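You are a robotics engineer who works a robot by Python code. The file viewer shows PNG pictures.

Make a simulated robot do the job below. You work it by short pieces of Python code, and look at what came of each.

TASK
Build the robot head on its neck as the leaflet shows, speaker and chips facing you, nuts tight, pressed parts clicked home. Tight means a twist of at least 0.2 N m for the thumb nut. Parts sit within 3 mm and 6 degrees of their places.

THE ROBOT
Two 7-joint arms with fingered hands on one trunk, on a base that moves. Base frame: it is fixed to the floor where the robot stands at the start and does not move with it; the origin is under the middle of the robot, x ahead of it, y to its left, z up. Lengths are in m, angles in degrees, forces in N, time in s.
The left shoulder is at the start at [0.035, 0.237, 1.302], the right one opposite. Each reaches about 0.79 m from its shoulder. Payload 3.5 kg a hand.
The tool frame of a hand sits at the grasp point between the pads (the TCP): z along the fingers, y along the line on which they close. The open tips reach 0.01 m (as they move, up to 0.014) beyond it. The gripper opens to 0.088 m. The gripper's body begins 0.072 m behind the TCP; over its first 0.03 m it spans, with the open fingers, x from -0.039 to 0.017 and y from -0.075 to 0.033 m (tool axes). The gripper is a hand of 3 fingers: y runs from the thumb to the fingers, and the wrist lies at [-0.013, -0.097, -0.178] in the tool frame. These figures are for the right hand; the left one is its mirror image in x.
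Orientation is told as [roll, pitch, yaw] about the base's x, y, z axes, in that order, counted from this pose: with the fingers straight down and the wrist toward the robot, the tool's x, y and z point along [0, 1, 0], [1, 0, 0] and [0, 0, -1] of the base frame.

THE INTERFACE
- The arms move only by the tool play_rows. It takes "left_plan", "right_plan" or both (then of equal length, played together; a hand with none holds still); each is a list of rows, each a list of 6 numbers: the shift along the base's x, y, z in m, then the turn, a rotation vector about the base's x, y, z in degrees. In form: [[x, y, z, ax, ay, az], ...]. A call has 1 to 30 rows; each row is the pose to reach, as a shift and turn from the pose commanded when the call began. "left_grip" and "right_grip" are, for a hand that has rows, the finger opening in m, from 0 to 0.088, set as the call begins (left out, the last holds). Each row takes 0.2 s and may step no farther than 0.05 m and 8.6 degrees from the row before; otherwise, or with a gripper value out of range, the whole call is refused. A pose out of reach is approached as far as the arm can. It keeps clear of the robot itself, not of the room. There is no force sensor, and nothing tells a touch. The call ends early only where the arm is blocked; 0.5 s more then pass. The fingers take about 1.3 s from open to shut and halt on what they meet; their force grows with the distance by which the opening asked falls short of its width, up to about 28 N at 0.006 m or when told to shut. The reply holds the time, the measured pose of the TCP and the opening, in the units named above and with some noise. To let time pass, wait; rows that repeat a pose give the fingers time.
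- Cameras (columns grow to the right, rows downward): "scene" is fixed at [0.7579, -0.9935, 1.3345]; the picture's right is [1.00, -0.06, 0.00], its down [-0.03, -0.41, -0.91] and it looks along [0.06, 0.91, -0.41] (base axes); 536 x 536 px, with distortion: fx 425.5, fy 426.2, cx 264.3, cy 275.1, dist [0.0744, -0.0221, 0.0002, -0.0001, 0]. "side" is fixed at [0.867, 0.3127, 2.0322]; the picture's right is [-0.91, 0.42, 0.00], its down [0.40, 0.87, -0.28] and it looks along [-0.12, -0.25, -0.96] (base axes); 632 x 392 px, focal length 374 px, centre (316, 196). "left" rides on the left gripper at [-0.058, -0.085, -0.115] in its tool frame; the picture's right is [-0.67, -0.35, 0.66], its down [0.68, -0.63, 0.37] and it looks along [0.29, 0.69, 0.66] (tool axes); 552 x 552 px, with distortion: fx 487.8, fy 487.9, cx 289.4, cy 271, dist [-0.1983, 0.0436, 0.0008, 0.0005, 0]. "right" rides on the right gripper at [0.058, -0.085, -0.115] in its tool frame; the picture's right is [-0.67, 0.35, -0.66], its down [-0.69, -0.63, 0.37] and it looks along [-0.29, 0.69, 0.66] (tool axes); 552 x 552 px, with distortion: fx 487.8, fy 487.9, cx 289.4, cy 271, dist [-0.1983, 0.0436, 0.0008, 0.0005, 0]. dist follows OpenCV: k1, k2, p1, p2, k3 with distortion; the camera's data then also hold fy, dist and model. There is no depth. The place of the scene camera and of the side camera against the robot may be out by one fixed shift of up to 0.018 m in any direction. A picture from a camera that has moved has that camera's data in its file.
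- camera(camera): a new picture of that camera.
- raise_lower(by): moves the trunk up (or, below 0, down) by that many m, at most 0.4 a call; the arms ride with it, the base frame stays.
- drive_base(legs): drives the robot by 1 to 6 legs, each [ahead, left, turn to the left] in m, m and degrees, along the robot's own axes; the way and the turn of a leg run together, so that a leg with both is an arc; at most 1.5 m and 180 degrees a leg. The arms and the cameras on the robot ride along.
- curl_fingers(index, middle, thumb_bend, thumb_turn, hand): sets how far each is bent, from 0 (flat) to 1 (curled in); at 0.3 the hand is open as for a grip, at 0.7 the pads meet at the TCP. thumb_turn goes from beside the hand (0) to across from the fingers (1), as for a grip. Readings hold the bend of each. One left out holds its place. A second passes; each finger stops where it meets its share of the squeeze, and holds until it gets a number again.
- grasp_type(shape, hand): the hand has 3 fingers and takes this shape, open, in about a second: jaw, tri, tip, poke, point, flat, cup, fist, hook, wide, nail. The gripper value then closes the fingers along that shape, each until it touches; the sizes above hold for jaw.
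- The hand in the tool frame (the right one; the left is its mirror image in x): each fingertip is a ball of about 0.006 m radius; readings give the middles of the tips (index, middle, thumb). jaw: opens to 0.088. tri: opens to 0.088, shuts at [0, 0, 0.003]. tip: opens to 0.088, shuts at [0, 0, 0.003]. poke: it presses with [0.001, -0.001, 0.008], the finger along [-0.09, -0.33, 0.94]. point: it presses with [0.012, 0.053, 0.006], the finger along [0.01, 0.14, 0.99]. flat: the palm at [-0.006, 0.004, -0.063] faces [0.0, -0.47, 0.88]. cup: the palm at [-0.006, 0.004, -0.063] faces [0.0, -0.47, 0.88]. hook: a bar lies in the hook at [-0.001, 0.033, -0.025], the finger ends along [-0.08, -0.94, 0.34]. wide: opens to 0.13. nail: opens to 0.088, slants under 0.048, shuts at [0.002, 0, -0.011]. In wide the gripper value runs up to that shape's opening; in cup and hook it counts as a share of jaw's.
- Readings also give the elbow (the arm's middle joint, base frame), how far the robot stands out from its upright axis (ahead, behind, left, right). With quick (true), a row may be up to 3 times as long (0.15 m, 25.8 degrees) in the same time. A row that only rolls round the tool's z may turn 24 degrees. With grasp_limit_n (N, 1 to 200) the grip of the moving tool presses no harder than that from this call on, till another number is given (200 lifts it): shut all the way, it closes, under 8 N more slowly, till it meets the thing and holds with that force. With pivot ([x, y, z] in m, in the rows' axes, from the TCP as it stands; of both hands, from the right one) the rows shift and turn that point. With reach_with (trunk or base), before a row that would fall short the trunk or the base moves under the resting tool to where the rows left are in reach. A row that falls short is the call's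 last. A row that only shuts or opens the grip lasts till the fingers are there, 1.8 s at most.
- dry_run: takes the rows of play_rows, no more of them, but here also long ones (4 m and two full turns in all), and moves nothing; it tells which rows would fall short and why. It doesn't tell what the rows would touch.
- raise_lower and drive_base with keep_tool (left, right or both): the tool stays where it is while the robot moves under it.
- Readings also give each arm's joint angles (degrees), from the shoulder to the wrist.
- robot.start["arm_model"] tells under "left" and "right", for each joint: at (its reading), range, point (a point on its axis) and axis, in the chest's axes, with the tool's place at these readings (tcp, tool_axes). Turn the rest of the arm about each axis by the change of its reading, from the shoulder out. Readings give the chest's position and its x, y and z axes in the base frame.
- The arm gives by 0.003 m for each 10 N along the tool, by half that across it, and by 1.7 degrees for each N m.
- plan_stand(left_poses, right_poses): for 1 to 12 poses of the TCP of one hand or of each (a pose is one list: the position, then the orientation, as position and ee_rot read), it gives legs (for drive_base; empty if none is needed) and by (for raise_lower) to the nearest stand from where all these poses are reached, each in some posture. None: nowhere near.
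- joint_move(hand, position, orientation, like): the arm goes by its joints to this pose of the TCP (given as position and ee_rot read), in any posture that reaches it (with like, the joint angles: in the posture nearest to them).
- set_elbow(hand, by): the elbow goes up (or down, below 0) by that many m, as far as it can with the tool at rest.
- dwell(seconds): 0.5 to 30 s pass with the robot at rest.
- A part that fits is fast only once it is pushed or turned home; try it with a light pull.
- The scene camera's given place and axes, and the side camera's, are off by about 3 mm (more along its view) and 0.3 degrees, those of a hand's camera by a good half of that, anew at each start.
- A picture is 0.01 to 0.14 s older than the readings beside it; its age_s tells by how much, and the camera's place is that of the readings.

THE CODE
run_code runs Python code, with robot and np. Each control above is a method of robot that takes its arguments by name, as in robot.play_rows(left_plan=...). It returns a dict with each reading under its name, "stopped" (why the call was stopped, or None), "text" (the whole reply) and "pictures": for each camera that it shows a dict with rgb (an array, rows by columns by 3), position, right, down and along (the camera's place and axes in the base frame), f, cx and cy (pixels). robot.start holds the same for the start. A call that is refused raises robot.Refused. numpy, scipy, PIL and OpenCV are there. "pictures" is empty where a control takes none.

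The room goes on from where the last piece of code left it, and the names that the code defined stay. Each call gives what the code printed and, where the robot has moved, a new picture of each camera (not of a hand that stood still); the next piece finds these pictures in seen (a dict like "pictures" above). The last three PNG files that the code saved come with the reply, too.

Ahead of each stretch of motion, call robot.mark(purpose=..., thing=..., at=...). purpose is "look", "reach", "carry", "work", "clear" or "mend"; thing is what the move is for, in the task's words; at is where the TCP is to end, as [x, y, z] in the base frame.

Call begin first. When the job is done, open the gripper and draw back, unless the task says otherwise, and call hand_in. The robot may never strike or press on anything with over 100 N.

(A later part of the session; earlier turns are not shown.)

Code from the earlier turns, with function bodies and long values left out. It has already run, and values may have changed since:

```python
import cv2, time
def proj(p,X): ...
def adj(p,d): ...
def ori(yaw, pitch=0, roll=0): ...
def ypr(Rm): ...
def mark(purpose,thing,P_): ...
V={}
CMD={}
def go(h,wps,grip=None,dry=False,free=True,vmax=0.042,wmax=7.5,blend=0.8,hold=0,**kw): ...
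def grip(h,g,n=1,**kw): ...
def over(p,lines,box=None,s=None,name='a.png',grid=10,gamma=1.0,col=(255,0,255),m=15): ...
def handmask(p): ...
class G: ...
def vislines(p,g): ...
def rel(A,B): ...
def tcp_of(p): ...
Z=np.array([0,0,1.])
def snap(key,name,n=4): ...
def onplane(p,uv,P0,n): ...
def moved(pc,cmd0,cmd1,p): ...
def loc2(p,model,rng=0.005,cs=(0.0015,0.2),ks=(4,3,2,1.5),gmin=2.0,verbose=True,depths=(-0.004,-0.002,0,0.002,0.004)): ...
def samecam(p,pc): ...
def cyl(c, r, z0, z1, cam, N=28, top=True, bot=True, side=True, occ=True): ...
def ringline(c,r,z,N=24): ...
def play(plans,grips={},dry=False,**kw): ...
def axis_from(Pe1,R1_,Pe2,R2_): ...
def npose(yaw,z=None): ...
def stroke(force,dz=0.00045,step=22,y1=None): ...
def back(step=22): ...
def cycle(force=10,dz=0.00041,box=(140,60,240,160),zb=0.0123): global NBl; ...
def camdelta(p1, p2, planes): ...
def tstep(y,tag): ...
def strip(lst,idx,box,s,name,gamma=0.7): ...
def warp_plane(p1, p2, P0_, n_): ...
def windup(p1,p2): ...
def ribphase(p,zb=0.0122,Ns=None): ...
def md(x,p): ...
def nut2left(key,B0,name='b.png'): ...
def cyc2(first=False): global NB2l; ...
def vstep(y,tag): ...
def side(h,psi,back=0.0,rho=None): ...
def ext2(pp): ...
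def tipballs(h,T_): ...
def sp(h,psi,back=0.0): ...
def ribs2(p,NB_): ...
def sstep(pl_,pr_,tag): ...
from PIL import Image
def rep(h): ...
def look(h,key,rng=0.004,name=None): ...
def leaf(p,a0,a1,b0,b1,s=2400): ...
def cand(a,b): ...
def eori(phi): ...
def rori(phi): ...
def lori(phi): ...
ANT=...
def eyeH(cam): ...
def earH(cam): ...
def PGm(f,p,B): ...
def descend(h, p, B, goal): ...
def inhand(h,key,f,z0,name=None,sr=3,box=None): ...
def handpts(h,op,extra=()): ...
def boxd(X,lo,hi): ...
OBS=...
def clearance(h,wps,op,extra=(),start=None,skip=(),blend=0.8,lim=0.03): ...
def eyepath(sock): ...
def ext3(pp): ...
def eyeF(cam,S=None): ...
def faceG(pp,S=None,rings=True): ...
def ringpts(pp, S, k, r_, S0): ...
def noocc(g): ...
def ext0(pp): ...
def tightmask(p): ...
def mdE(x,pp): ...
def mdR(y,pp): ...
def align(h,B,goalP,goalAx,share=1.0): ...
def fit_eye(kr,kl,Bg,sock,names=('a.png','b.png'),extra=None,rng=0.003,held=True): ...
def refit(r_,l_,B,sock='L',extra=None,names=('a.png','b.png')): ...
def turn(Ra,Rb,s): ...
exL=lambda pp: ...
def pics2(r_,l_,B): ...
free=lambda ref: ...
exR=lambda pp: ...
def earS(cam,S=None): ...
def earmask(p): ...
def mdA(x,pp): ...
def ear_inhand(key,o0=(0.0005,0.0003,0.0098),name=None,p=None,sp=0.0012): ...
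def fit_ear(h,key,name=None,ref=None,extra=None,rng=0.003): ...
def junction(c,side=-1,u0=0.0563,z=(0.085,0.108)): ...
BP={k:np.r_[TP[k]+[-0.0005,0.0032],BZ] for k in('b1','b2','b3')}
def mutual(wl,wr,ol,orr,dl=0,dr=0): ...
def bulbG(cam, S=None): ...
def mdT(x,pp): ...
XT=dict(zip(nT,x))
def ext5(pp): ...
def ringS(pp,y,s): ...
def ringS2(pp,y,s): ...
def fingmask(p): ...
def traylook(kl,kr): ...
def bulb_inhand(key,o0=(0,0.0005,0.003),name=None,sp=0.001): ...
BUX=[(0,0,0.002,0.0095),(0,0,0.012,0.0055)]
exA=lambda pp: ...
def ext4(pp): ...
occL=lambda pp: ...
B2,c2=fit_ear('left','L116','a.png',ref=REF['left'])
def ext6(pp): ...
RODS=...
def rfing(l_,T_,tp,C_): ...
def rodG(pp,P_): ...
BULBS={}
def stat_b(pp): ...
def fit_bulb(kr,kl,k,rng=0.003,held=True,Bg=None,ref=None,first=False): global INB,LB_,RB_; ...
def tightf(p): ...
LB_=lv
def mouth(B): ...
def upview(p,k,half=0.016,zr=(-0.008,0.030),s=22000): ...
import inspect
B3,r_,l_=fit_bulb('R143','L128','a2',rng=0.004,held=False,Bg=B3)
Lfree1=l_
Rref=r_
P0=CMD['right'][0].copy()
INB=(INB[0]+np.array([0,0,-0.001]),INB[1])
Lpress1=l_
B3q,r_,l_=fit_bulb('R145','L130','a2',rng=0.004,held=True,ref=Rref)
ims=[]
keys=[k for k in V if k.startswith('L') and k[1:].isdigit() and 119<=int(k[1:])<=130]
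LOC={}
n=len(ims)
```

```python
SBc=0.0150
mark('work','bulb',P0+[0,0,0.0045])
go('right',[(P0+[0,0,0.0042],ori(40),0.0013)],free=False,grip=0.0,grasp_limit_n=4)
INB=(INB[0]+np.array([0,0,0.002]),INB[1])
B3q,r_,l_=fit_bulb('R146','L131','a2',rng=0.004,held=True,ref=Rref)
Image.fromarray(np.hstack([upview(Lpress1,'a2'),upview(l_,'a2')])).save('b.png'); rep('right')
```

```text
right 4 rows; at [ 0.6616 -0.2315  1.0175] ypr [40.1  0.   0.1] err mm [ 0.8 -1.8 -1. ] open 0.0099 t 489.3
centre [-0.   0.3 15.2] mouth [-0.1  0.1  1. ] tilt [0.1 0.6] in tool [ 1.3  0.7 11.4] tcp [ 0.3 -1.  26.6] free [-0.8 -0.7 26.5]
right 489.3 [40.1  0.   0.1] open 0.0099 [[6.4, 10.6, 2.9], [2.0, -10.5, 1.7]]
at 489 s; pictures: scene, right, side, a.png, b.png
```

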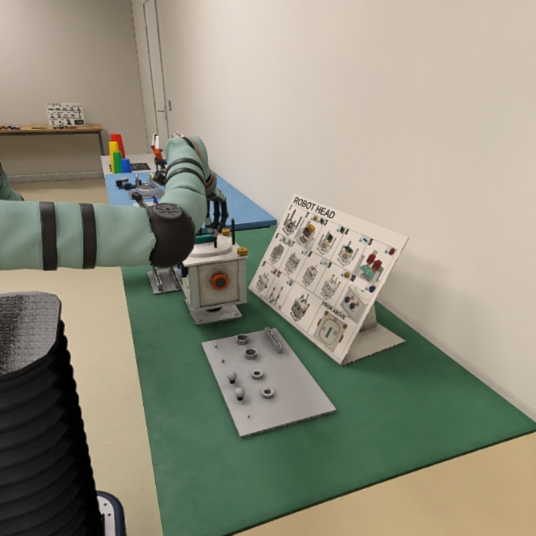

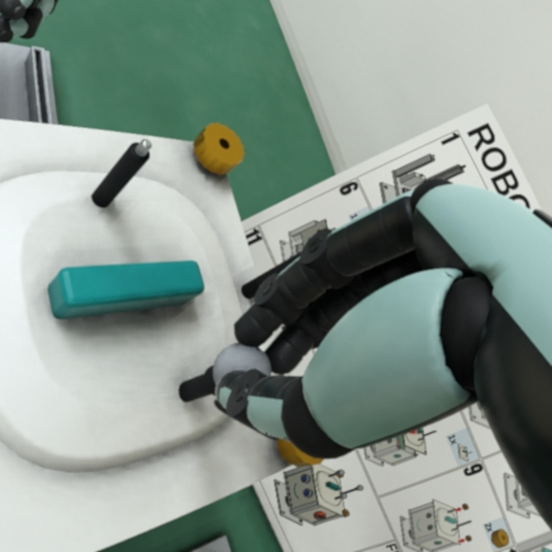

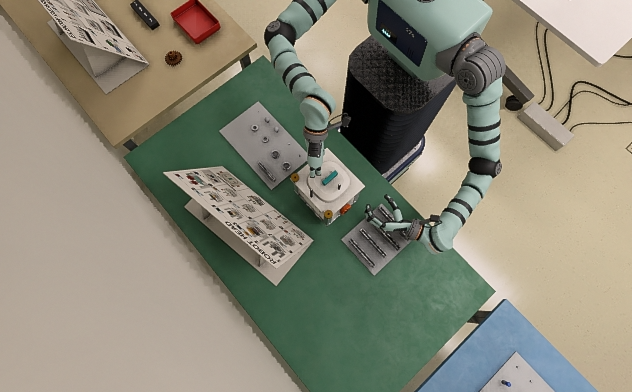

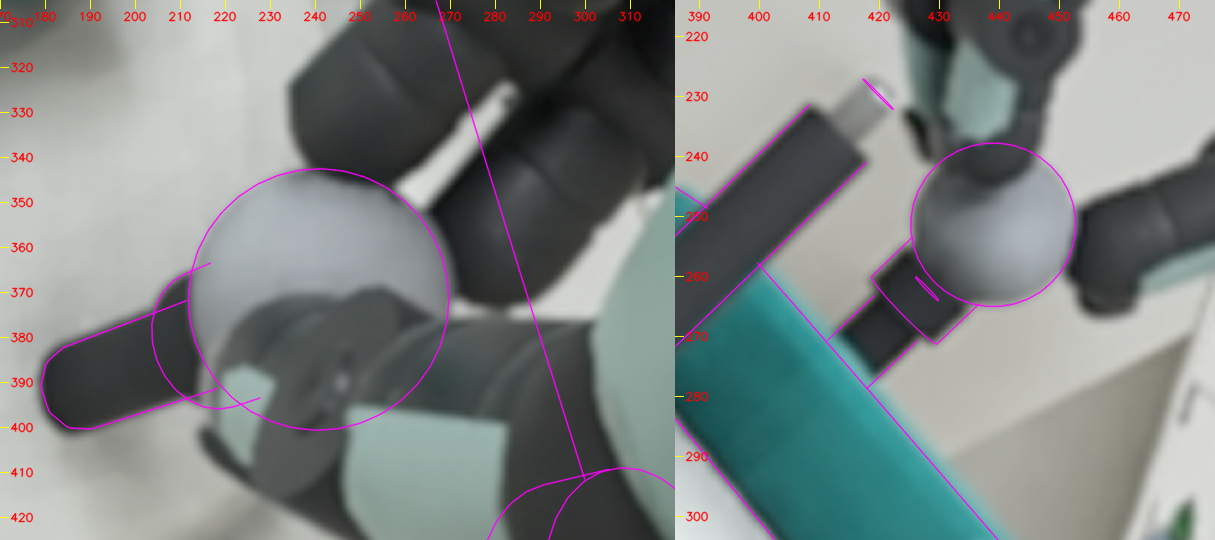

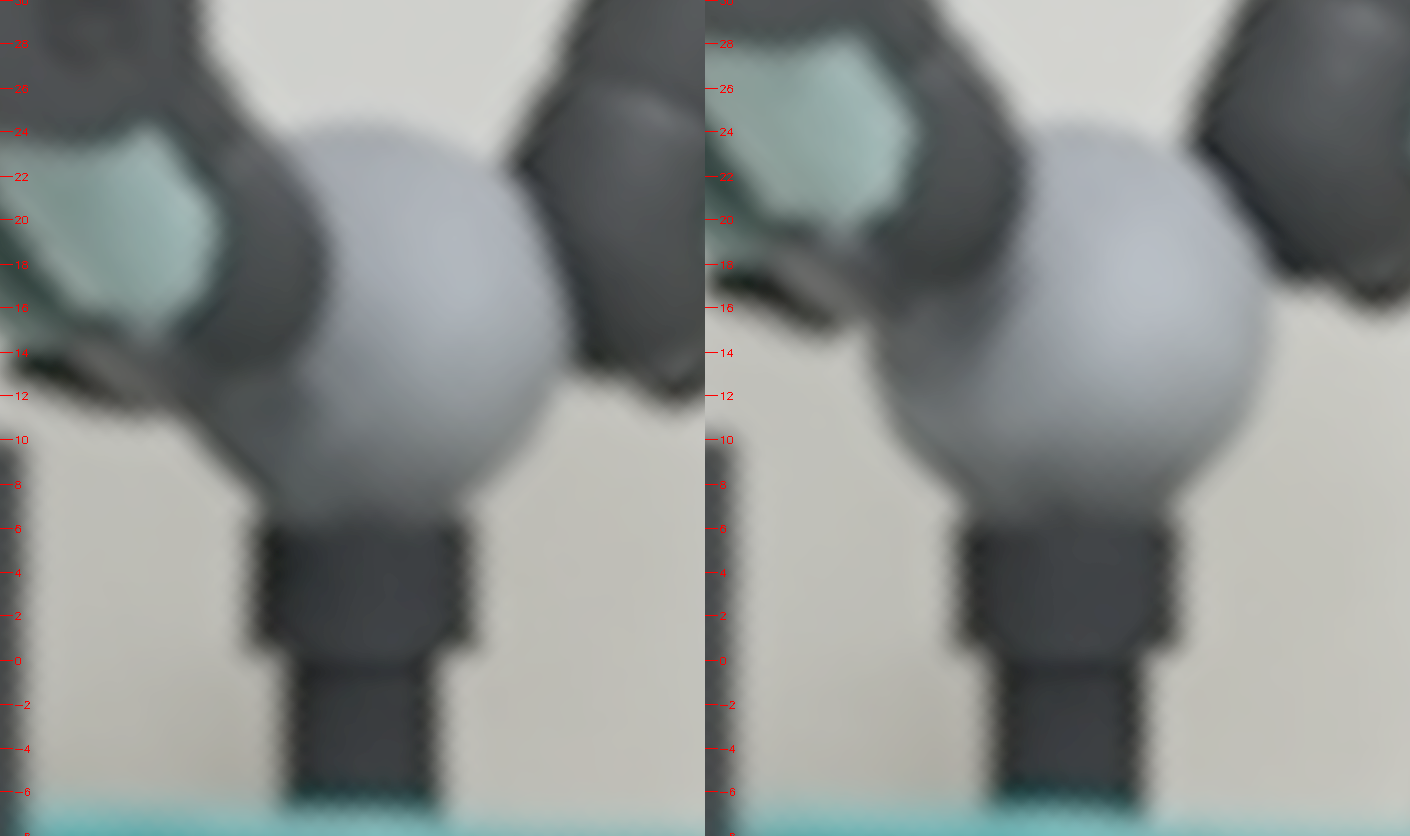

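```python
BULBS['a2']=(B3q[0].copy(),np.eye(3))
print(BP,XT); print(len(OBS), type(BUX), BUX if not hasattr(BUX,'shape') else BUX.shape)
for k in ['R%d'%i for i in range(132,142)]:
    if k in V: print(k,np.round(V[k]['cmd'][0],4),ypr(V[k]['cmd'][1]).round(1),np.round(V[k]['tcp'][0],4),V[k]['open'])
```

```text
{'b1': array([ 0.6182, -0.4977,  0.7992]), 'b2': array([ 0.6186, -0.5498,  0.7992]), 'b3': array([ 0.6188, -0.6019,  0.7992])} {'z': np.float64(0.7852038399581867), 'r': np.float64(0.009410234547516312), 'cz': np.float64(0.014178509682447367), 'sr': np.float64(0.005431467165907986), 'eu': np.float64(0.6716454481415632), 'ev': np.float64(-0.49718236440764274), 'ez': np.float64(0.007322082968443019), 'hu': np.float64(0.671825701978256), 'hv': np.float64(-0.5568745203144563), 'hr': np.float64(0.011692839441902308), 'hh': np.float64(0.007435186174678468), 'hi': np.float64(0.0064593001586663), 'b1u': np.float64(0.6191822831052602), 'b1v': np.float64(-0.49738488572799616), 'b2u': np.float64(0.6194533107150806), 'b2v': np.float64(-0.549350841145122), 'b3u': np.float64(0.6197179054495324), 'b3v': np.float64(-0.6011284270934175)}
17 <class 'list'> [(0, 0, 0.002, 0.0095), (0, 0, 0.012, 0.0055)]
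R132 [ 0.6179 -0.6011  0.804 ] [30.  0.  0.] [ 0.6183 -0.6016  0.8019] 0.0161
R133 [ 0.6179 -0.6011  0.836 ] [30.  0.  0.] [ 0.6164 -0.6019  0.8359] 0.0129
R134 [ 0.6615 -0.2308  1.0337] [40.  0.  0.] [ 0.6621 -0.232   1.0338] 0.0125
R135 [ 0.6615 -0.2308  1.0337] [40.  0.  0.] [ 0.6605 -0.2327  1.0329] 0.0118
R136 [ 0.6615 -0.2308  1.0337] [40.  0.  0.] [ 0.6602 -0.2322  1.0331] 0.0126
R137 [ 0.6615 -0.2308  1.0337] [40.  0.  0.] [ 0.6602 -0.2322  1.0331] 0.0126
R138 [ 0.6603 -0.2274  1.0146] [40.  0.  0.] [ 0.6597 -0.2273  1.0158] 0.014
R139 [ 0.6582 -0.2276  1.0129] [40.  0.  0.] [ 0.6583 -0.2286  1.0136] 0.0144
R140 [ 0.6587 -0.2268  1.0089] [40.  0.  0.] [ 0.6596 -0.2292  1.0082] 0.0143
R141 [ 0.6587 -0.2268  1.0024] [40.  0.  0.] [ 0.6582 -0.2285  1.0022] 0.0129
at 489 s; pictures: none, as the robot has not moved
```

```python
for k in ['R129','R130','R131']:
    if k in V: print(k,np.round(V[k]['cmd'][0],4),ypr(V[k]['cmd'][1]).round(1),np.round(V[k]['tcp'][0],4),V[k]['open'])
for k,v in OBS.items(): print(k,np.round(v[0],3),np.round(v[1],3))
Pc=CMD['right'][0]
OBS['bulb_a2']=(RODS['a2']+np.array([-0.0095,-0.0095,0.005]),RODS['a2']+np.array([0.0095,0.0095,0.025]))
Pb=np.array([0.6185,-0.4975,0.7994])
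W=[(Pc+[0,0,0.022],ori(40),0.012),(np.array([0.645,-0.33,1.03]),ori(37)),(np.array([Pb[0],Pb[1]+0.02,0.90]),ori(31)),(Pb+[0,0,0.028],ori(30),0.025)]
clearance('right',W,0.03)
r=go('right',W,grip=0.03,free=False,dry=True); print(r['text'][:400])
```

```text
R129 [ 0.6573 -0.3072  0.9028] [ 0.4 -0.  90.4] [ 0.6574 -0.3078  0.9031] 0.0498
R130 [ 0.6188 -0.6019  0.8292] [30.  0.  0.] [ 0.6199 -0.6034  0.8289] 0.0308
R131 [ 0.6188 -0.5999  0.8048] [30.  0.  0.] [ 0.6193 -0.6022  0.805 ] 0.0308
head [ 0.587 -0.272  0.83 ] [ 0.725 -0.107  0.953]
lid [ 0.575 -0.276  0.952] [ 0.729 -0.103  0.958]
dome [ 0.59  -0.255  0.957] [ 0.71  -0.125  0.973]
handle [ 0.616 -0.196  0.97 ] [ 0.67  -0.184  0.989]
neck [ 0.59 -0.26  0.78] [ 0.72  -0.12   0.795]
table [ 0.449 -0.8    0.7  ] [1.1   0.6   0.785]
tall [ 0.714 -0.194  0.96 ] [ 0.722 -0.186  1.027]
a1 [ 0.639 -0.155  0.96 ] [ 0.647 -0.147  1.012]
a2 [ 0.657 -0.235  0.96 ] [ 0.665 -0.227  0.997]
nutR [ 0.705 -0.278  0.957] [ 0.731 -0.252  0.971]
nutL [ 0.705 -0.127  0.957] [ 0.731 -0.102  0.971]
bulbs [ 0.609 -0.56   0.785] [ 0.629 -0.488  0.809]
rack [ 0.54 -0.06  0.78] [0.73  0.13  0.815]
eyeL [ 0.575 -0.179  0.899] [ 0.59  -0.145  0.933]
eyeR [ 0.575 -0.235  0.899] [ 0.59  -0.2    0.933]
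earR [ 0.635 -0.287  0.881] [ 0.677 -0.27   0.923]
earL [ 0.635 -0.11   0.881] [ 0.677 -0.093  0.923]
right clearance {'handle': (0.024, 0, 0.0), 'tall': (0.025, 4, 0.0), 'a2': (0.017, 2, 0.0), 'bulb_a2': (0.001, 2, 0.01), 'bulbs': (0.012, 2, 1.0)}
every row is in reach
right fingertips at the last pose, as now bent (base frame): [[0.737, -0.29, 0.824], [0.748, -0.299, 0.823], [0.726, -0.308, 0.825]]
every row is in reach
right fingertips at the last pose, as now bent (base frame): [[0.737, -0.29, 0.824], [0.748, -0.299, 0.823], [0.726, -0.308, 0.825]]
at 489 s; pictures: scene, side
```

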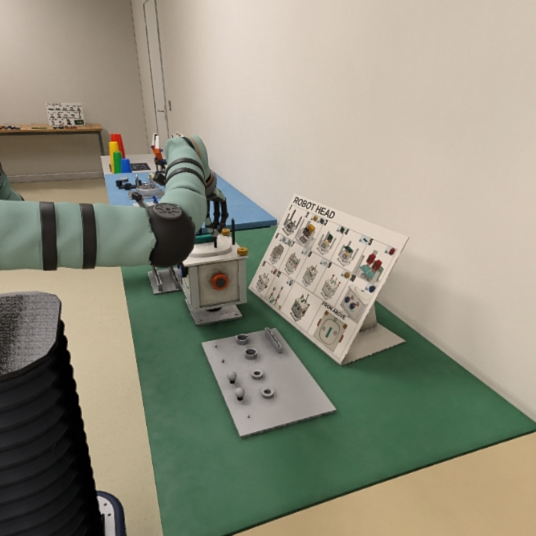

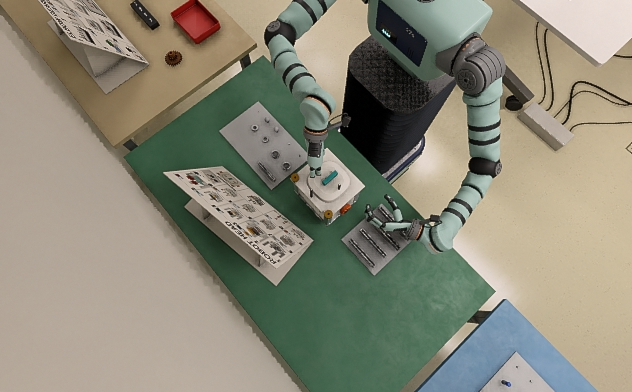

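```python
mark('reach','second bulb',W[-1][0])
go('right',W,grip=0.03,free=False,grasp_limit_n=7)
def trayB(pp,which=('b1','b2')):
    g=G(); cam_=pp['position']; z=XT['z']
    g=g+cyl(np.array([XT['hu'],XT['hv']]),XT['hr'],z,z+XT['hh'],cam_)+ringline(np.array([XT['hu'],XT['hv']]),XT['hi'],z+XT['hh'],20)
    for b in which:
        g=g+PGm(bulbG,pp,(np.array([XT[b+'u'],XT[b+'v'],z+XT['cz']]),np.eye(3)))
    return g
p=snap('R147','right',8); p['hm']=earmask(p)|fingmask(p)
c=loc2(p,trayB,0.005)
Bb=(np.array([XT['b1u'],XT['b1v'],XT['z']+XT['cz']]),np.eye(3))
print('ball in tool',(rel(tcp_of(c),Bb)[0]*1000).round(1))
over(c,vislines(c,trayB(c)),name='a.png',gamma=0.7,box=(100,200,420,552),s=3);
```

```text
right 14 rows; at [ 0.6198 -0.4972  0.8264] ypr [30.3  0.1  0. ] err mm [ 1.3  0.3 -1. ] open 0.031 t 493.1
right cam shift [-1.   0.8  2.2] in tool [ 1.2 -0.5 -2.2] rot [-0.   -0.04 -0.03] score 0.68
ball in tool [-1.1  0.4 29.1]
at 493 s; pictures: scene, right, side, a.png
```

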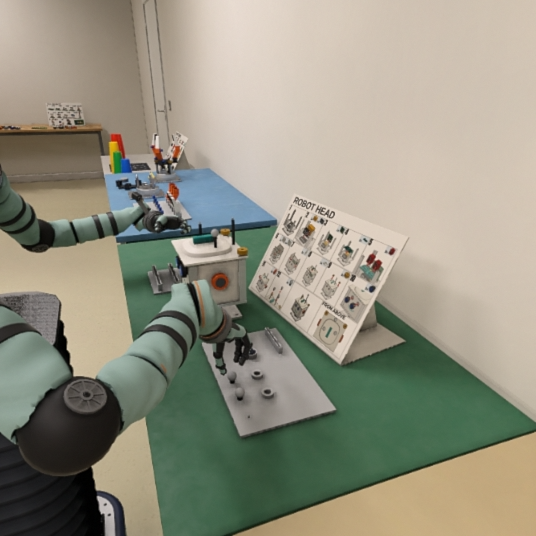

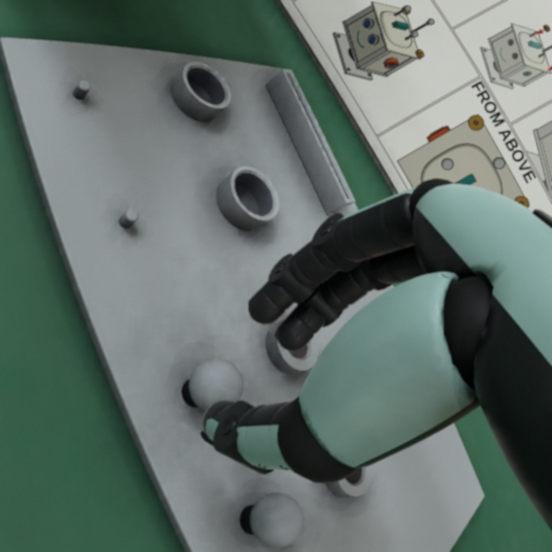

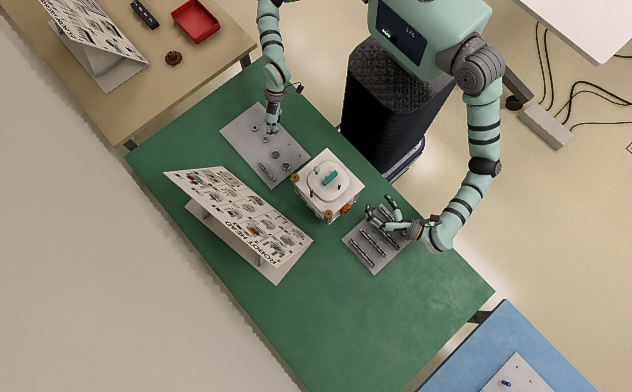

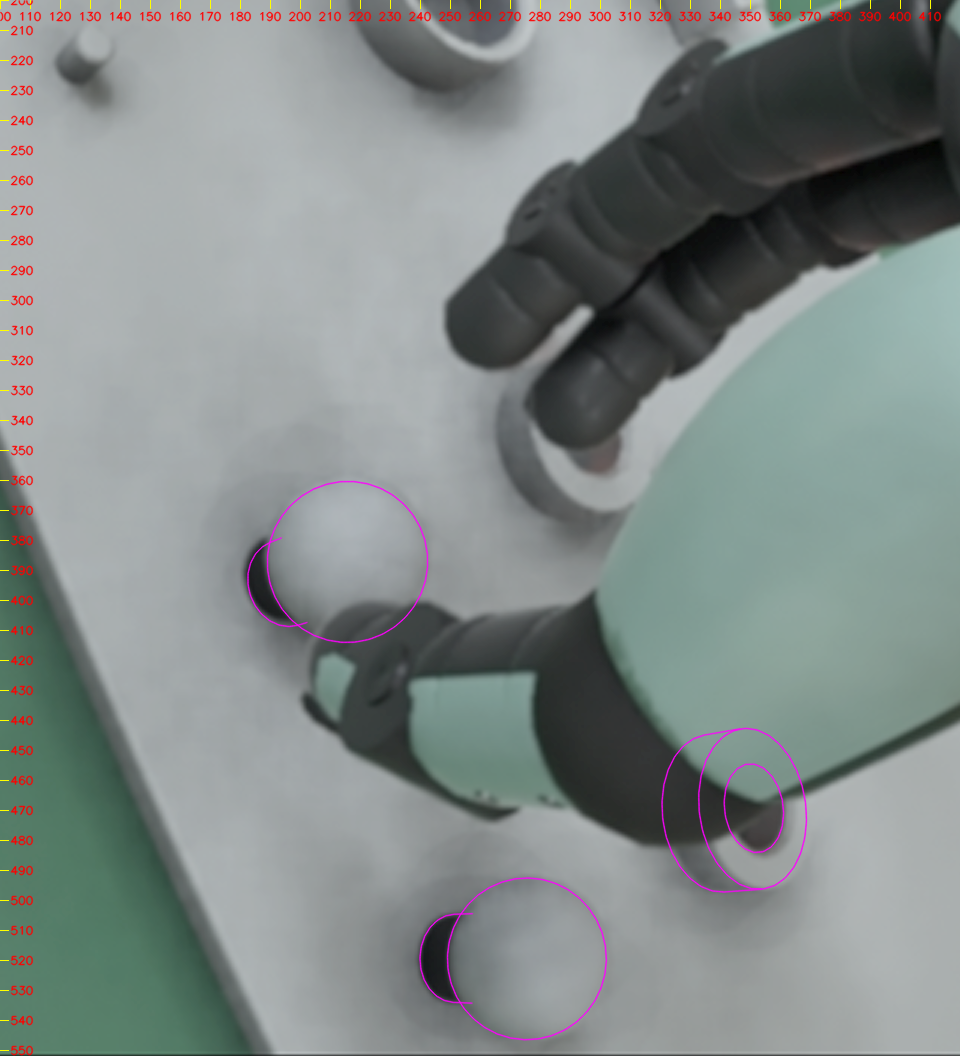

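```python
c['cmd']=CMD['right']; cH=c
P1=descend('right',c,Bb,(-0.0005,0.0003,0.0045)); print(P1)
mark('reach','second bulb',P1)
go('right',[(P1,ori(30),0.012)],free=False)
p=snap('R148','right',8); p['hm']=earmask(p)|fingmask(p)
c=loc2(moved(cH,cH['cmd'],CMD['right'],p),trayB,0.004)
print('ball in tool',(rel(tcp_of(c),Bb)[0]*1000).round(1))
over(c,vislines(c,trayB(c)),name='a.png',gamma=0.7,box=(130,230,420,552),s=3);
```

```text
[ 0.6188 -0.498   0.8028]
right 4 rows; at [ 0.6197 -0.4999  0.803 ] ypr [30.3  0.1  0. ] err mm [ 0.9 -1.9  0.2] open 0.031 t 494.4
right cam shift [ 0.5 -1.9 -1.7] in tool [-1.9 -0.6  1.7] rot [-0.05 -0.    0.01] score 0.71
ball in tool [1.5 1.  2.7]
at 494 s; pictures: scene, right, side, a.png
```

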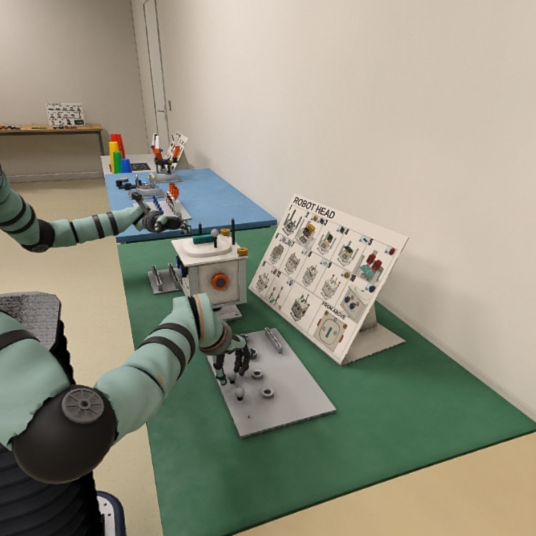

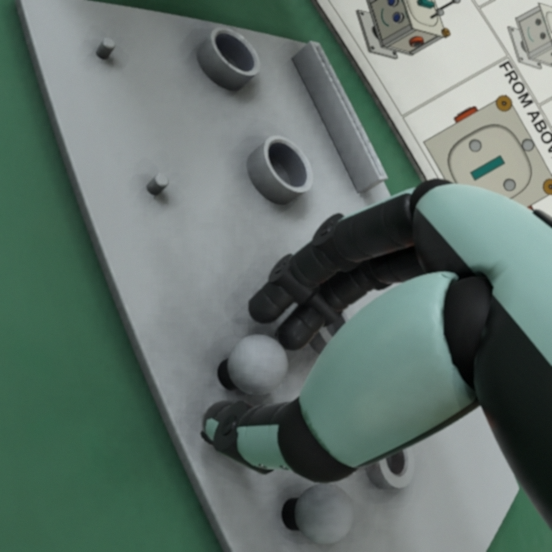

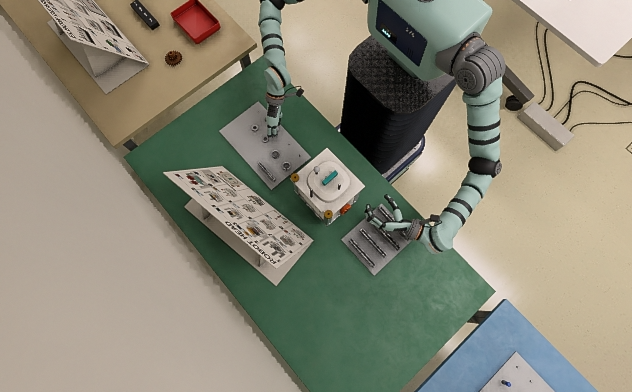

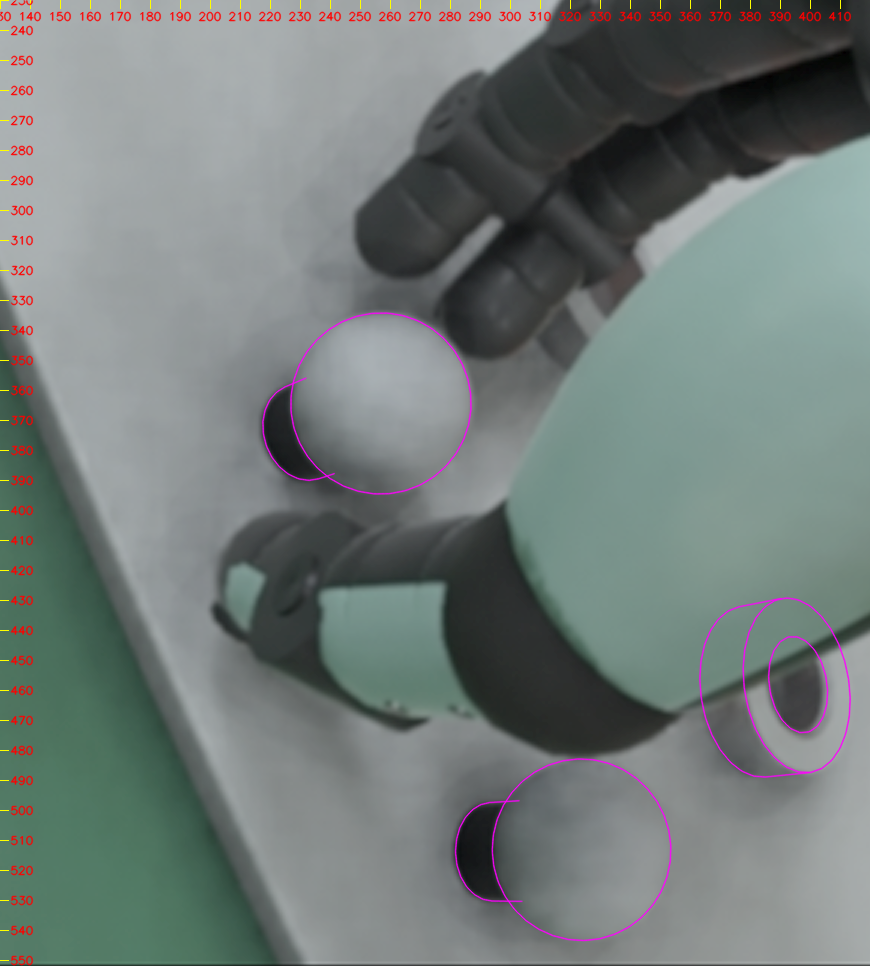

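```python
c['cmd']=CMD['right']; cH=c
P1=descend('right',c,Bb,(-0.0003,0.0005,0.0047)); print(P1-CMD['right'][0])
mark('reach','second bulb',P1)
play({'right':[(P1,ori(30))]*3},{'right':0.026},grasp_limit_n=7)
grip('right',0.0,grasp_limit_n=7)
p=snap('R149','right',8); p['hm']=earmask(p)|tightf(p)
c=loc2(moved(cH,cH['cmd'],CMD['right'],p),trayB,0.004)
o=rel(tcp_of(c),Bb)[0]; print('ball in tool',(o*1000).round(1))
o2=bulb_inhand('R149',o)
over(c,vislines(c,trayB(c)),name='a.png',gamma=0.7,box=(130,230,420,552),s=3);
```

```text
[-0.0005  0.0018  0.002 ]
right open 0.0114 at [ 0.6181 -0.4973  0.8045] ypr [30.3  0.1 -0.1] tips [[0.0076, 0.0071, 0.0047], [-0.0072, 0.0113, 0.0032], [0.0002, -0.0172, 0.0027]] t 496.4
right cam shift [-0.9  2.5  2.5] in tool [ 2.7  0.5 -2.5] rot [-0.2   0.04  0.24] score 0.74
ball in tool [-2.7  0.4  7.1]
R149 bulb in tool [-2.6  0.2  6.8] tilt [-0.7 -2.5]
at 496 s; pictures: scene, right, side, a.png
```

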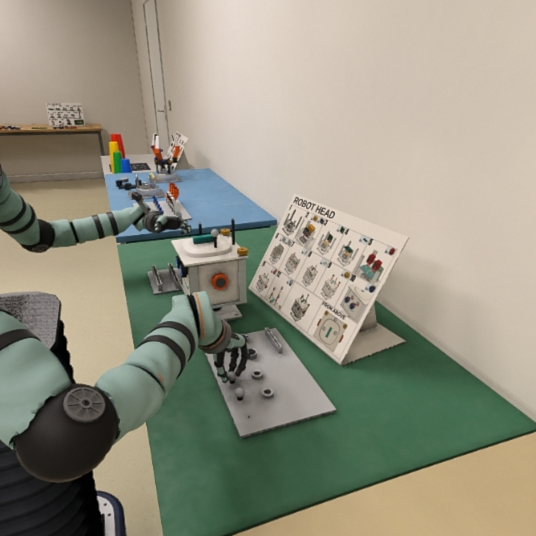

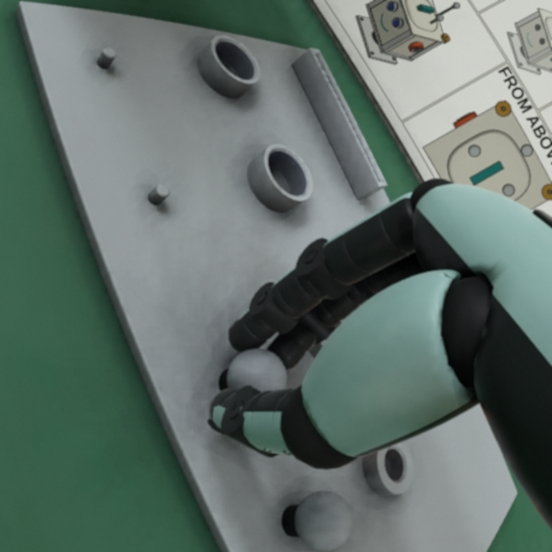

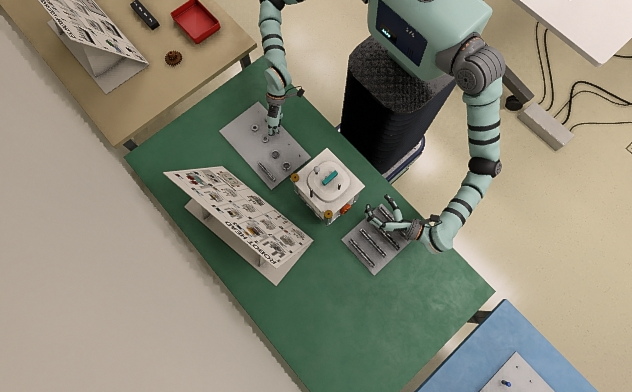

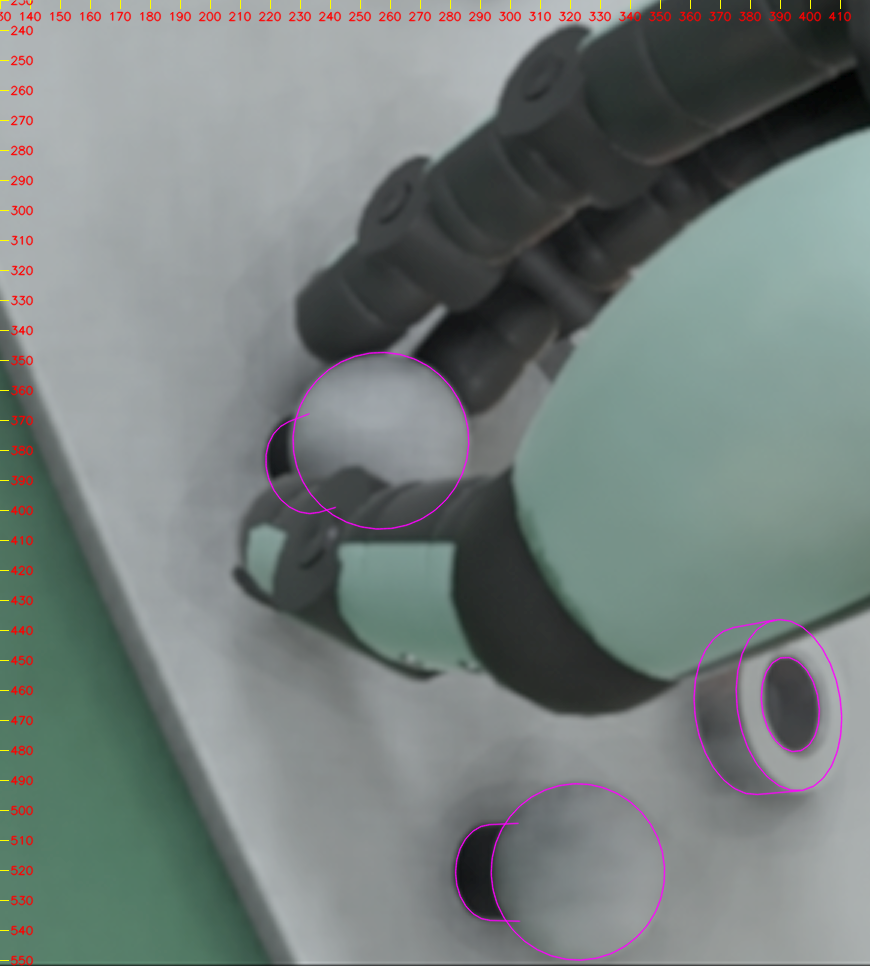

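```python
p=snap('R150','right',8); p['hm']=earmask(p)|tightf(p)
print(p['tips'],p['open'],p['tcp'][0])
c=loc2(moved(cH,cH['cmd'],CMD['right'],p),trayB,0.004)
o=rel(tcp_of(c),Bb)[0]; print('ball in tool',(o*1000).round(1))
o2=bulb_inhand('R150',o)
ims=[]
for k in ('R132','R133','R144','R150'):
    q=V[k]; im=(255*(q['rgb'][310:430,195:315]/255.)**0.7).astype(np.uint8); im=cv2.resize(im,None,fx=4,fy=4,interpolation=cv2.INTER_CUBIC); cv2.putText(im,k,(5,20),0,0.6,(255,0,0)); ims.append(im)
    print(k,(q['tips']*1000).round(1).tolist())
Image.fromarray(np.vstack([np.hstack(ims[:2]),np.hstack(ims[2:])])).save('a.png')
bulb_inhand('R132'); bulb_inhand('R133');
```

```text
[[ 0.0076  0.0071  0.0047]
 [-0.0072  0.0113  0.0032]
 [ 0.0002 -0.0172  0.0027]] 0.0114 [ 0.6181 -0.4973  0.8045]
right cam shift [-0.9  2.5  2.5] in tool [ 2.6  0.4 -2.5] rot [-0.19  0.05  0.24] score 0.74
ball in tool [-2.7  0.4  7.1]
R150 bulb in tool [-2.6  0.2  6.8] tilt [-0.6 -2.5]
R132 [[7.0, 11.7, 3.7], [-7.1, 13.2, 2.9], [0.0, -15.6, 2.1]]
R133 [[7.4, 8.5, 2.9], [-7.9, 12.1, 2.3], [-0.1, -13.9, 2.1]]
R144 [[8.5, 10.2, 2.9], [-6.2, 10.6, 2.4], [1.1, -11.2, 1.7]]
R150 [[7.6, 7.1, 4.7], [-7.2, 11.3, 3.2], [0.2, -17.2, 2.7]]
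R132 bulb in tool [-0.7  0.5  2.5] tilt [-0.3 -1.6]
R133 bulb in tool [-1.4  0.4  1.8] tilt [-0.2 -2.4]
at 496 s; pictures: a.png
```

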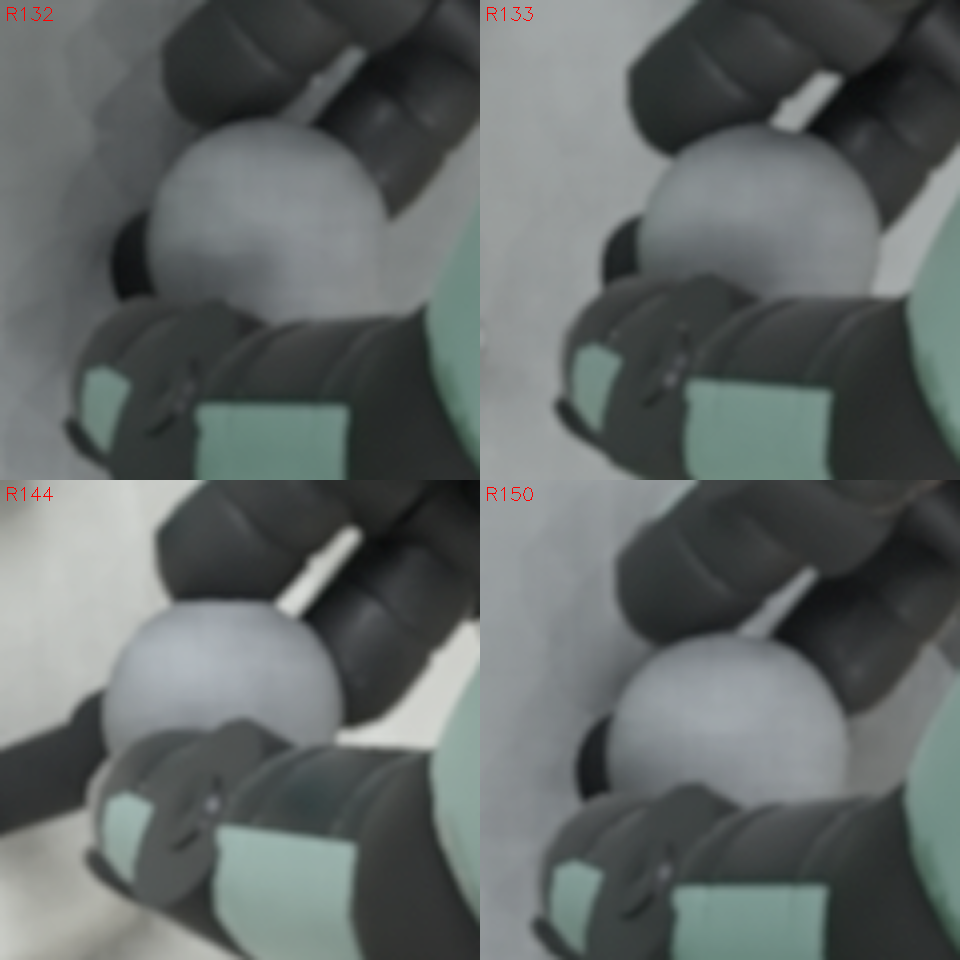

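```python
from scipy.optimize import least_squares
def tracks(pa,pb,mask):
    ga=cv2.cvtColor(pa['rgb'].astype(np.uint8),cv2.COLOR_RGB2GRAY); gb=cv2.cvtColor(pb['rgb'].astype(np.uint8),cv2.COLOR_RGB2GRAY)
    gb=np.clip(gb*(ga[mask].mean()/gb[mask].mean()),0,255).astype(np.uint8)
    f=cv2.goodFeaturesToTrack(ga,150,0.01,8,mask=mask.astype(np.uint8))
    g,st,e=cv2.calcOpticalFlowPyrLK(ga,gb,f,None,winSize=(15,15),maxLevel=3)
    f2,st2,_=cv2.calcOpticalFlowPyrLK(gb,ga,g,None,winSize=(15,15),maxLevel=3)
    ok=(st[:,0]==1)&(np.linalg.norm(f2-f,axis=2)[:,0]<0.3)
    return f[ok,0]+0.5,g[ok,0]+0.5
print([n for n in ('ray','rays','unproj','onplane','hit','bp') if n in globals()])
```

```text
['ray', 'onplane']
at 496 s; pictures: none, as the robot has not moved
```

```python
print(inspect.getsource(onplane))
def relcam(ca,pb,zf=lambda uv:0.786):
    m=np.zeros((552,552),np.uint8); cv2.fillPoly(m,[np.array([(0,0),(300,0),(395,170),(330,205),(240,250),(215,320),(190,400),(200,470),(370,505),(400,440),(470,430),(510,552),(0,552)],np.int32)],1)
    a,b=tracks(ca,pb,m>0)
    X=np.array([onplane(ca,*uv,0.789) if onplane.__code__.co_argcount==4 else onplane(ca,uv,0.789) for uv in a])
    def f(d): return np.r_[(proj(adj(ca,d),X)-b).ravel()/0.2,d[3:]/np.radians(0.15)]
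    s=least_squares(f,np.zeros(6),loss='soft_l1',x_scale=[1e-3]*6)
    C=np.linalg.inv(s.jac.T@s.jac)
    q=adj(ca,s.x); out=dict(pb)
    for k in('position','right','down','along'): out[k]=q[k]
    print(len(a),'pts; shift',(s.x[:3]*1000).round(2),'rot',np.degrees(s.x[3:]).round(2),'sd',(np.sqrt(np.diag(C))[:3]*1000).round(2),'rms',np.sqrt(np.mean((s.fun[:-3]*0.2)**2)).round(2))
    return out
c2=relcam(cH,V['R150'])
print('ball in tool',(rel(tcp_of(c2),Bb)[0]*1000).round(1),'before',(rel(tcp_of(cH),Bb)[0]*1000).round(1))
```

```text
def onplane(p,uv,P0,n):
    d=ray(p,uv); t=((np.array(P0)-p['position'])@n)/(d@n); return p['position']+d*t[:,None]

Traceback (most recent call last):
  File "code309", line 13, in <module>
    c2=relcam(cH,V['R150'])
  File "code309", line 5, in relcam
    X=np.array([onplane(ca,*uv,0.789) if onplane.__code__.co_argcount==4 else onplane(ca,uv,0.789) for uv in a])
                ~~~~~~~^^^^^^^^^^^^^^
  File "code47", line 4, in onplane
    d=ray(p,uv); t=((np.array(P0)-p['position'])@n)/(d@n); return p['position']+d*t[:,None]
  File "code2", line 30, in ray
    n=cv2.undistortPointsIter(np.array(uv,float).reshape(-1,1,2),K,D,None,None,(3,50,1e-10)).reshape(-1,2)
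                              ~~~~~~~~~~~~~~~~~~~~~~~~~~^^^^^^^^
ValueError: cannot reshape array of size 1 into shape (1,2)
at 496 s; pictures: none, as the robot has not moved
```

```python
def relcam(ca,pb):
    m=np.zeros((552,552),np.uint8); cv2.fillPoly(m,[np.array([(0,0),(300,0),(395,170),(330,205),(240,250),(215,320),(190,400),(200,470),(370,505),(400,440),(470,430),(510,552),(0,552)],np.int32)],1)
    a,b=tracks(ca,pb,m>0)
    X=onplane(ca,a,[0,0,0.789],Z)
    def f(d): return np.r_[(proj(adj(ca,d),X)-b).ravel()/0.2,d[3:]/np.radians(0.15)]
    s=least_squares(f,np.zeros(6),loss='soft_l1',x_scale=[1e-3]*6)
    C=np.linalg.inv(s.jac.T@s.jac)
    q=adj(ca,s.x); out=dict(pb)
    for k in('position','right','down','along'): out[k]=q[k]
    print(len(a),'pts; shift',(s.x[:3]*1000).round(2),'rot',np.degrees(s.x[3:]).round(2),'sd',(np.sqrt(np.diag(C))[:3]*1000).round(2),'rms',np.sqrt(np.mean((s.fun[:-3]*0.2)**2)).round(2))
    return out
c2=relcam(cH,V['R150'])
print('ball in tool',(rel(tcp_of(c2),Bb)[0]*1000).round(1),'before',(rel(tcp_of(cH),Bb)[0]*1000).round(1))
```

```text
95 pts; shift [-0.41  2.08  2.13] rot [ 0.14 -0.03  0.17] sd [0.07 0.11 0.09] rms 1.12
ball in tool [-1.  -0.1  4.9] before [1.5 1.  2.7]
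at 496 s; pictures: none, as the robot has not moved
```

```python
Pc=CMD['right'][0].copy()
mark('carry','second bulb',ANT['a1']+[0,0,0.037])
go('right',[(Pc+[0,0,0.008],ori(30),0.003),(Pc+[0,0,0.03],ori(30),0.011)],free=False,grip=0.0,grasp_limit_n=8)
p=snap('R151','right',8); print((p['tips']*1000).round(1).tolist())
o2=bulb_inhand('R151',(-0.001,0,0.0045),name='a.png')
```

```text
right 7 rows; at [ 0.6202 -0.4972  0.8341] ypr [30.3  0.  -0.1] err mm [ 1.9 -1.  -0.7] open 0.0117 t 498.2
[[7.0, 8.0, 2.8], [-8.3, 12.3, 3.2], [0.0, -13.9, 2.0]]
R151 bulb in tool [-2.2 -0.8  4.2] tilt [-1.  -2.5]
at 498 s; pictures: scene, right, side, a.png
```

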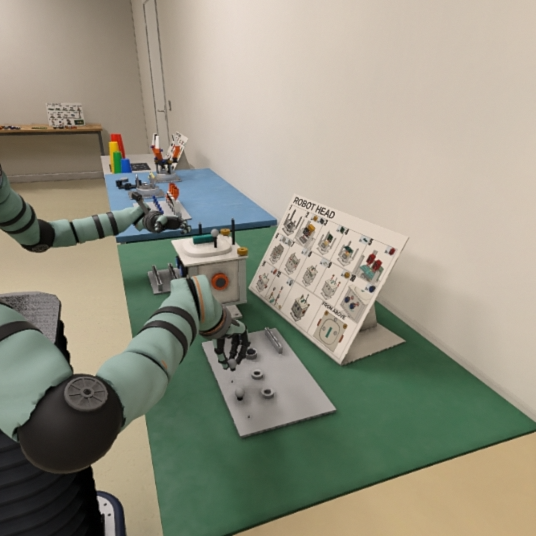

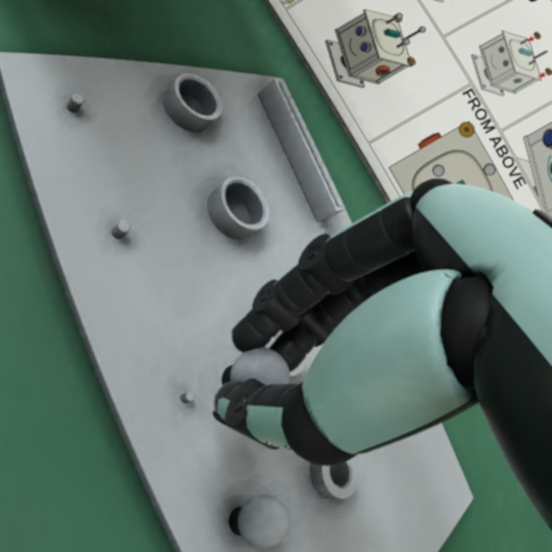

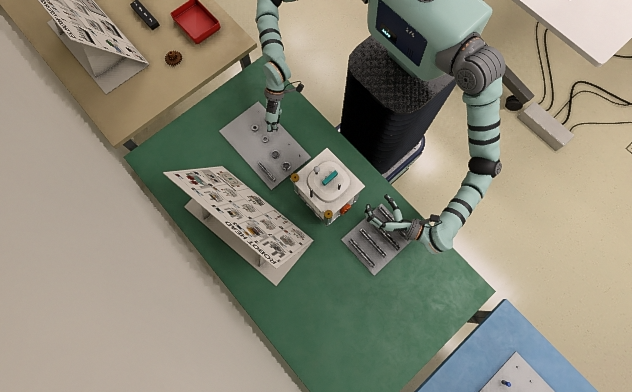

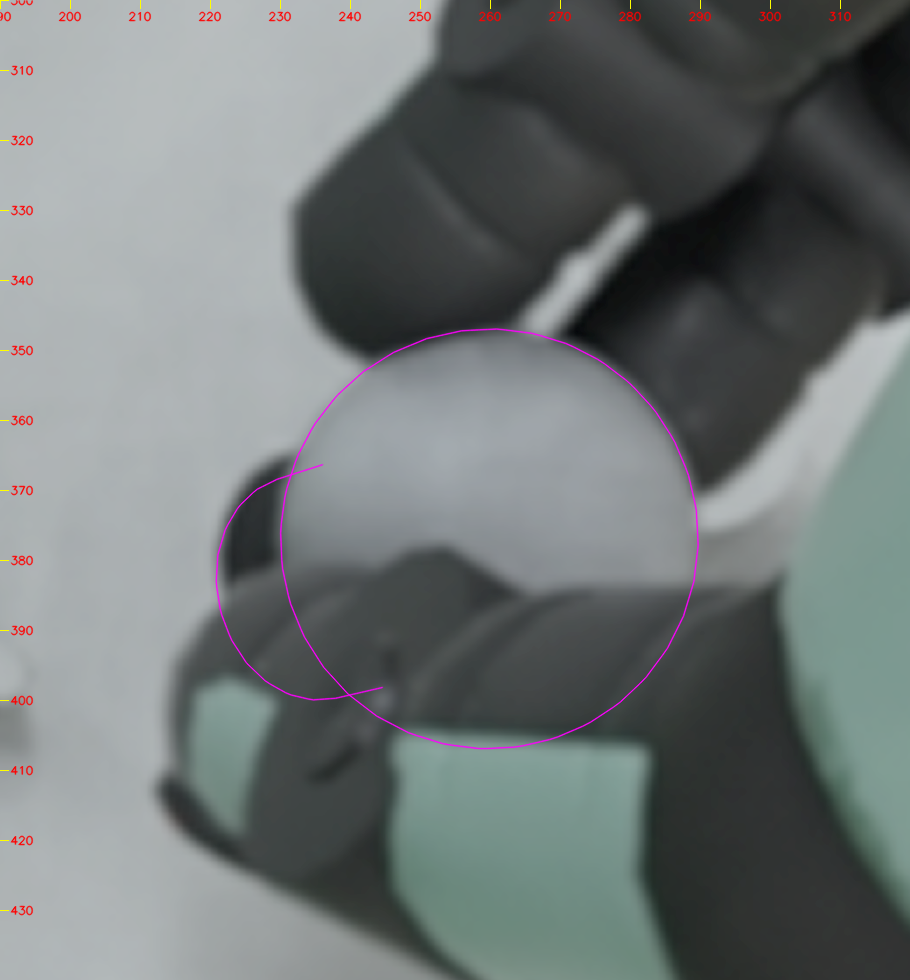

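```python
INB=o2
Pc=CMD['right'][0].copy()
Ph=ANT['a1']+np.array([0,0,0.030])-ori(40)@np.array([-0.002,-0.0008,0])
W=[(np.array([0.62,-0.45,0.95]),ori(32)),(np.array([0.628,-0.33,1.055]),ori(37)),(np.array([0.636,-0.20,1.06]),ori(40)),(Ph+[0,0,0.006],ori(40),0.03),(Ph,ori(40),0.01)]
clearance('right',W,0.012,extra=[(0,0,0.004,0.0095),(0,0,0.015,0.0055)])
r=go('right',W,free=False,dry=True); assert 'every row' in r['text']
mark('carry','second bulb',Ph)
go('right',W,free=False)
B,r_,l_=fit_bulb('R152','L132','a1',rng=0.008,held=True,first=True)
Image.fromarray(upview(l_,'a1',zr=(-0.006,0.04),s=18000)).save('b.png'); rep('right')
```

```text
right clearance {'table': (0.029, 15, 0.0), 'bulbs': (0.005, 15, 0.0), 'bulb_a2': (0.026, 15, 0.78), 'a1': (0.009, 15, 1.0)}
every row is in reach
right fingertips at the last pose, as now bent (base frame): [[0.658, 0.05, 1.039], [0.672, 0.045, 1.039], [0.651, 0.028, 1.04]]
right 14 rows; at [ 0.6441 -0.1484  1.0424] ypr [40.1  0.3  0.1] err mm [1.4 0.6 0.7] open 0.0099 t 501.7
centre [ 2.6 -1.9 30.2] mouth [ 4.1 -0.4 16.2] tilt [-6. -6.] in tool [-3.1 -0.5  5.2] tcp [ 1.   0.8 35.4] free 
right 501.7 [40.1  0.3  0.1] open 0.0099 [[7.0, 6.9, 3.4], [-0.2, -14.0, 2.8]]
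at 502 s; pictures: scene, right, side, a.png, b.png
```

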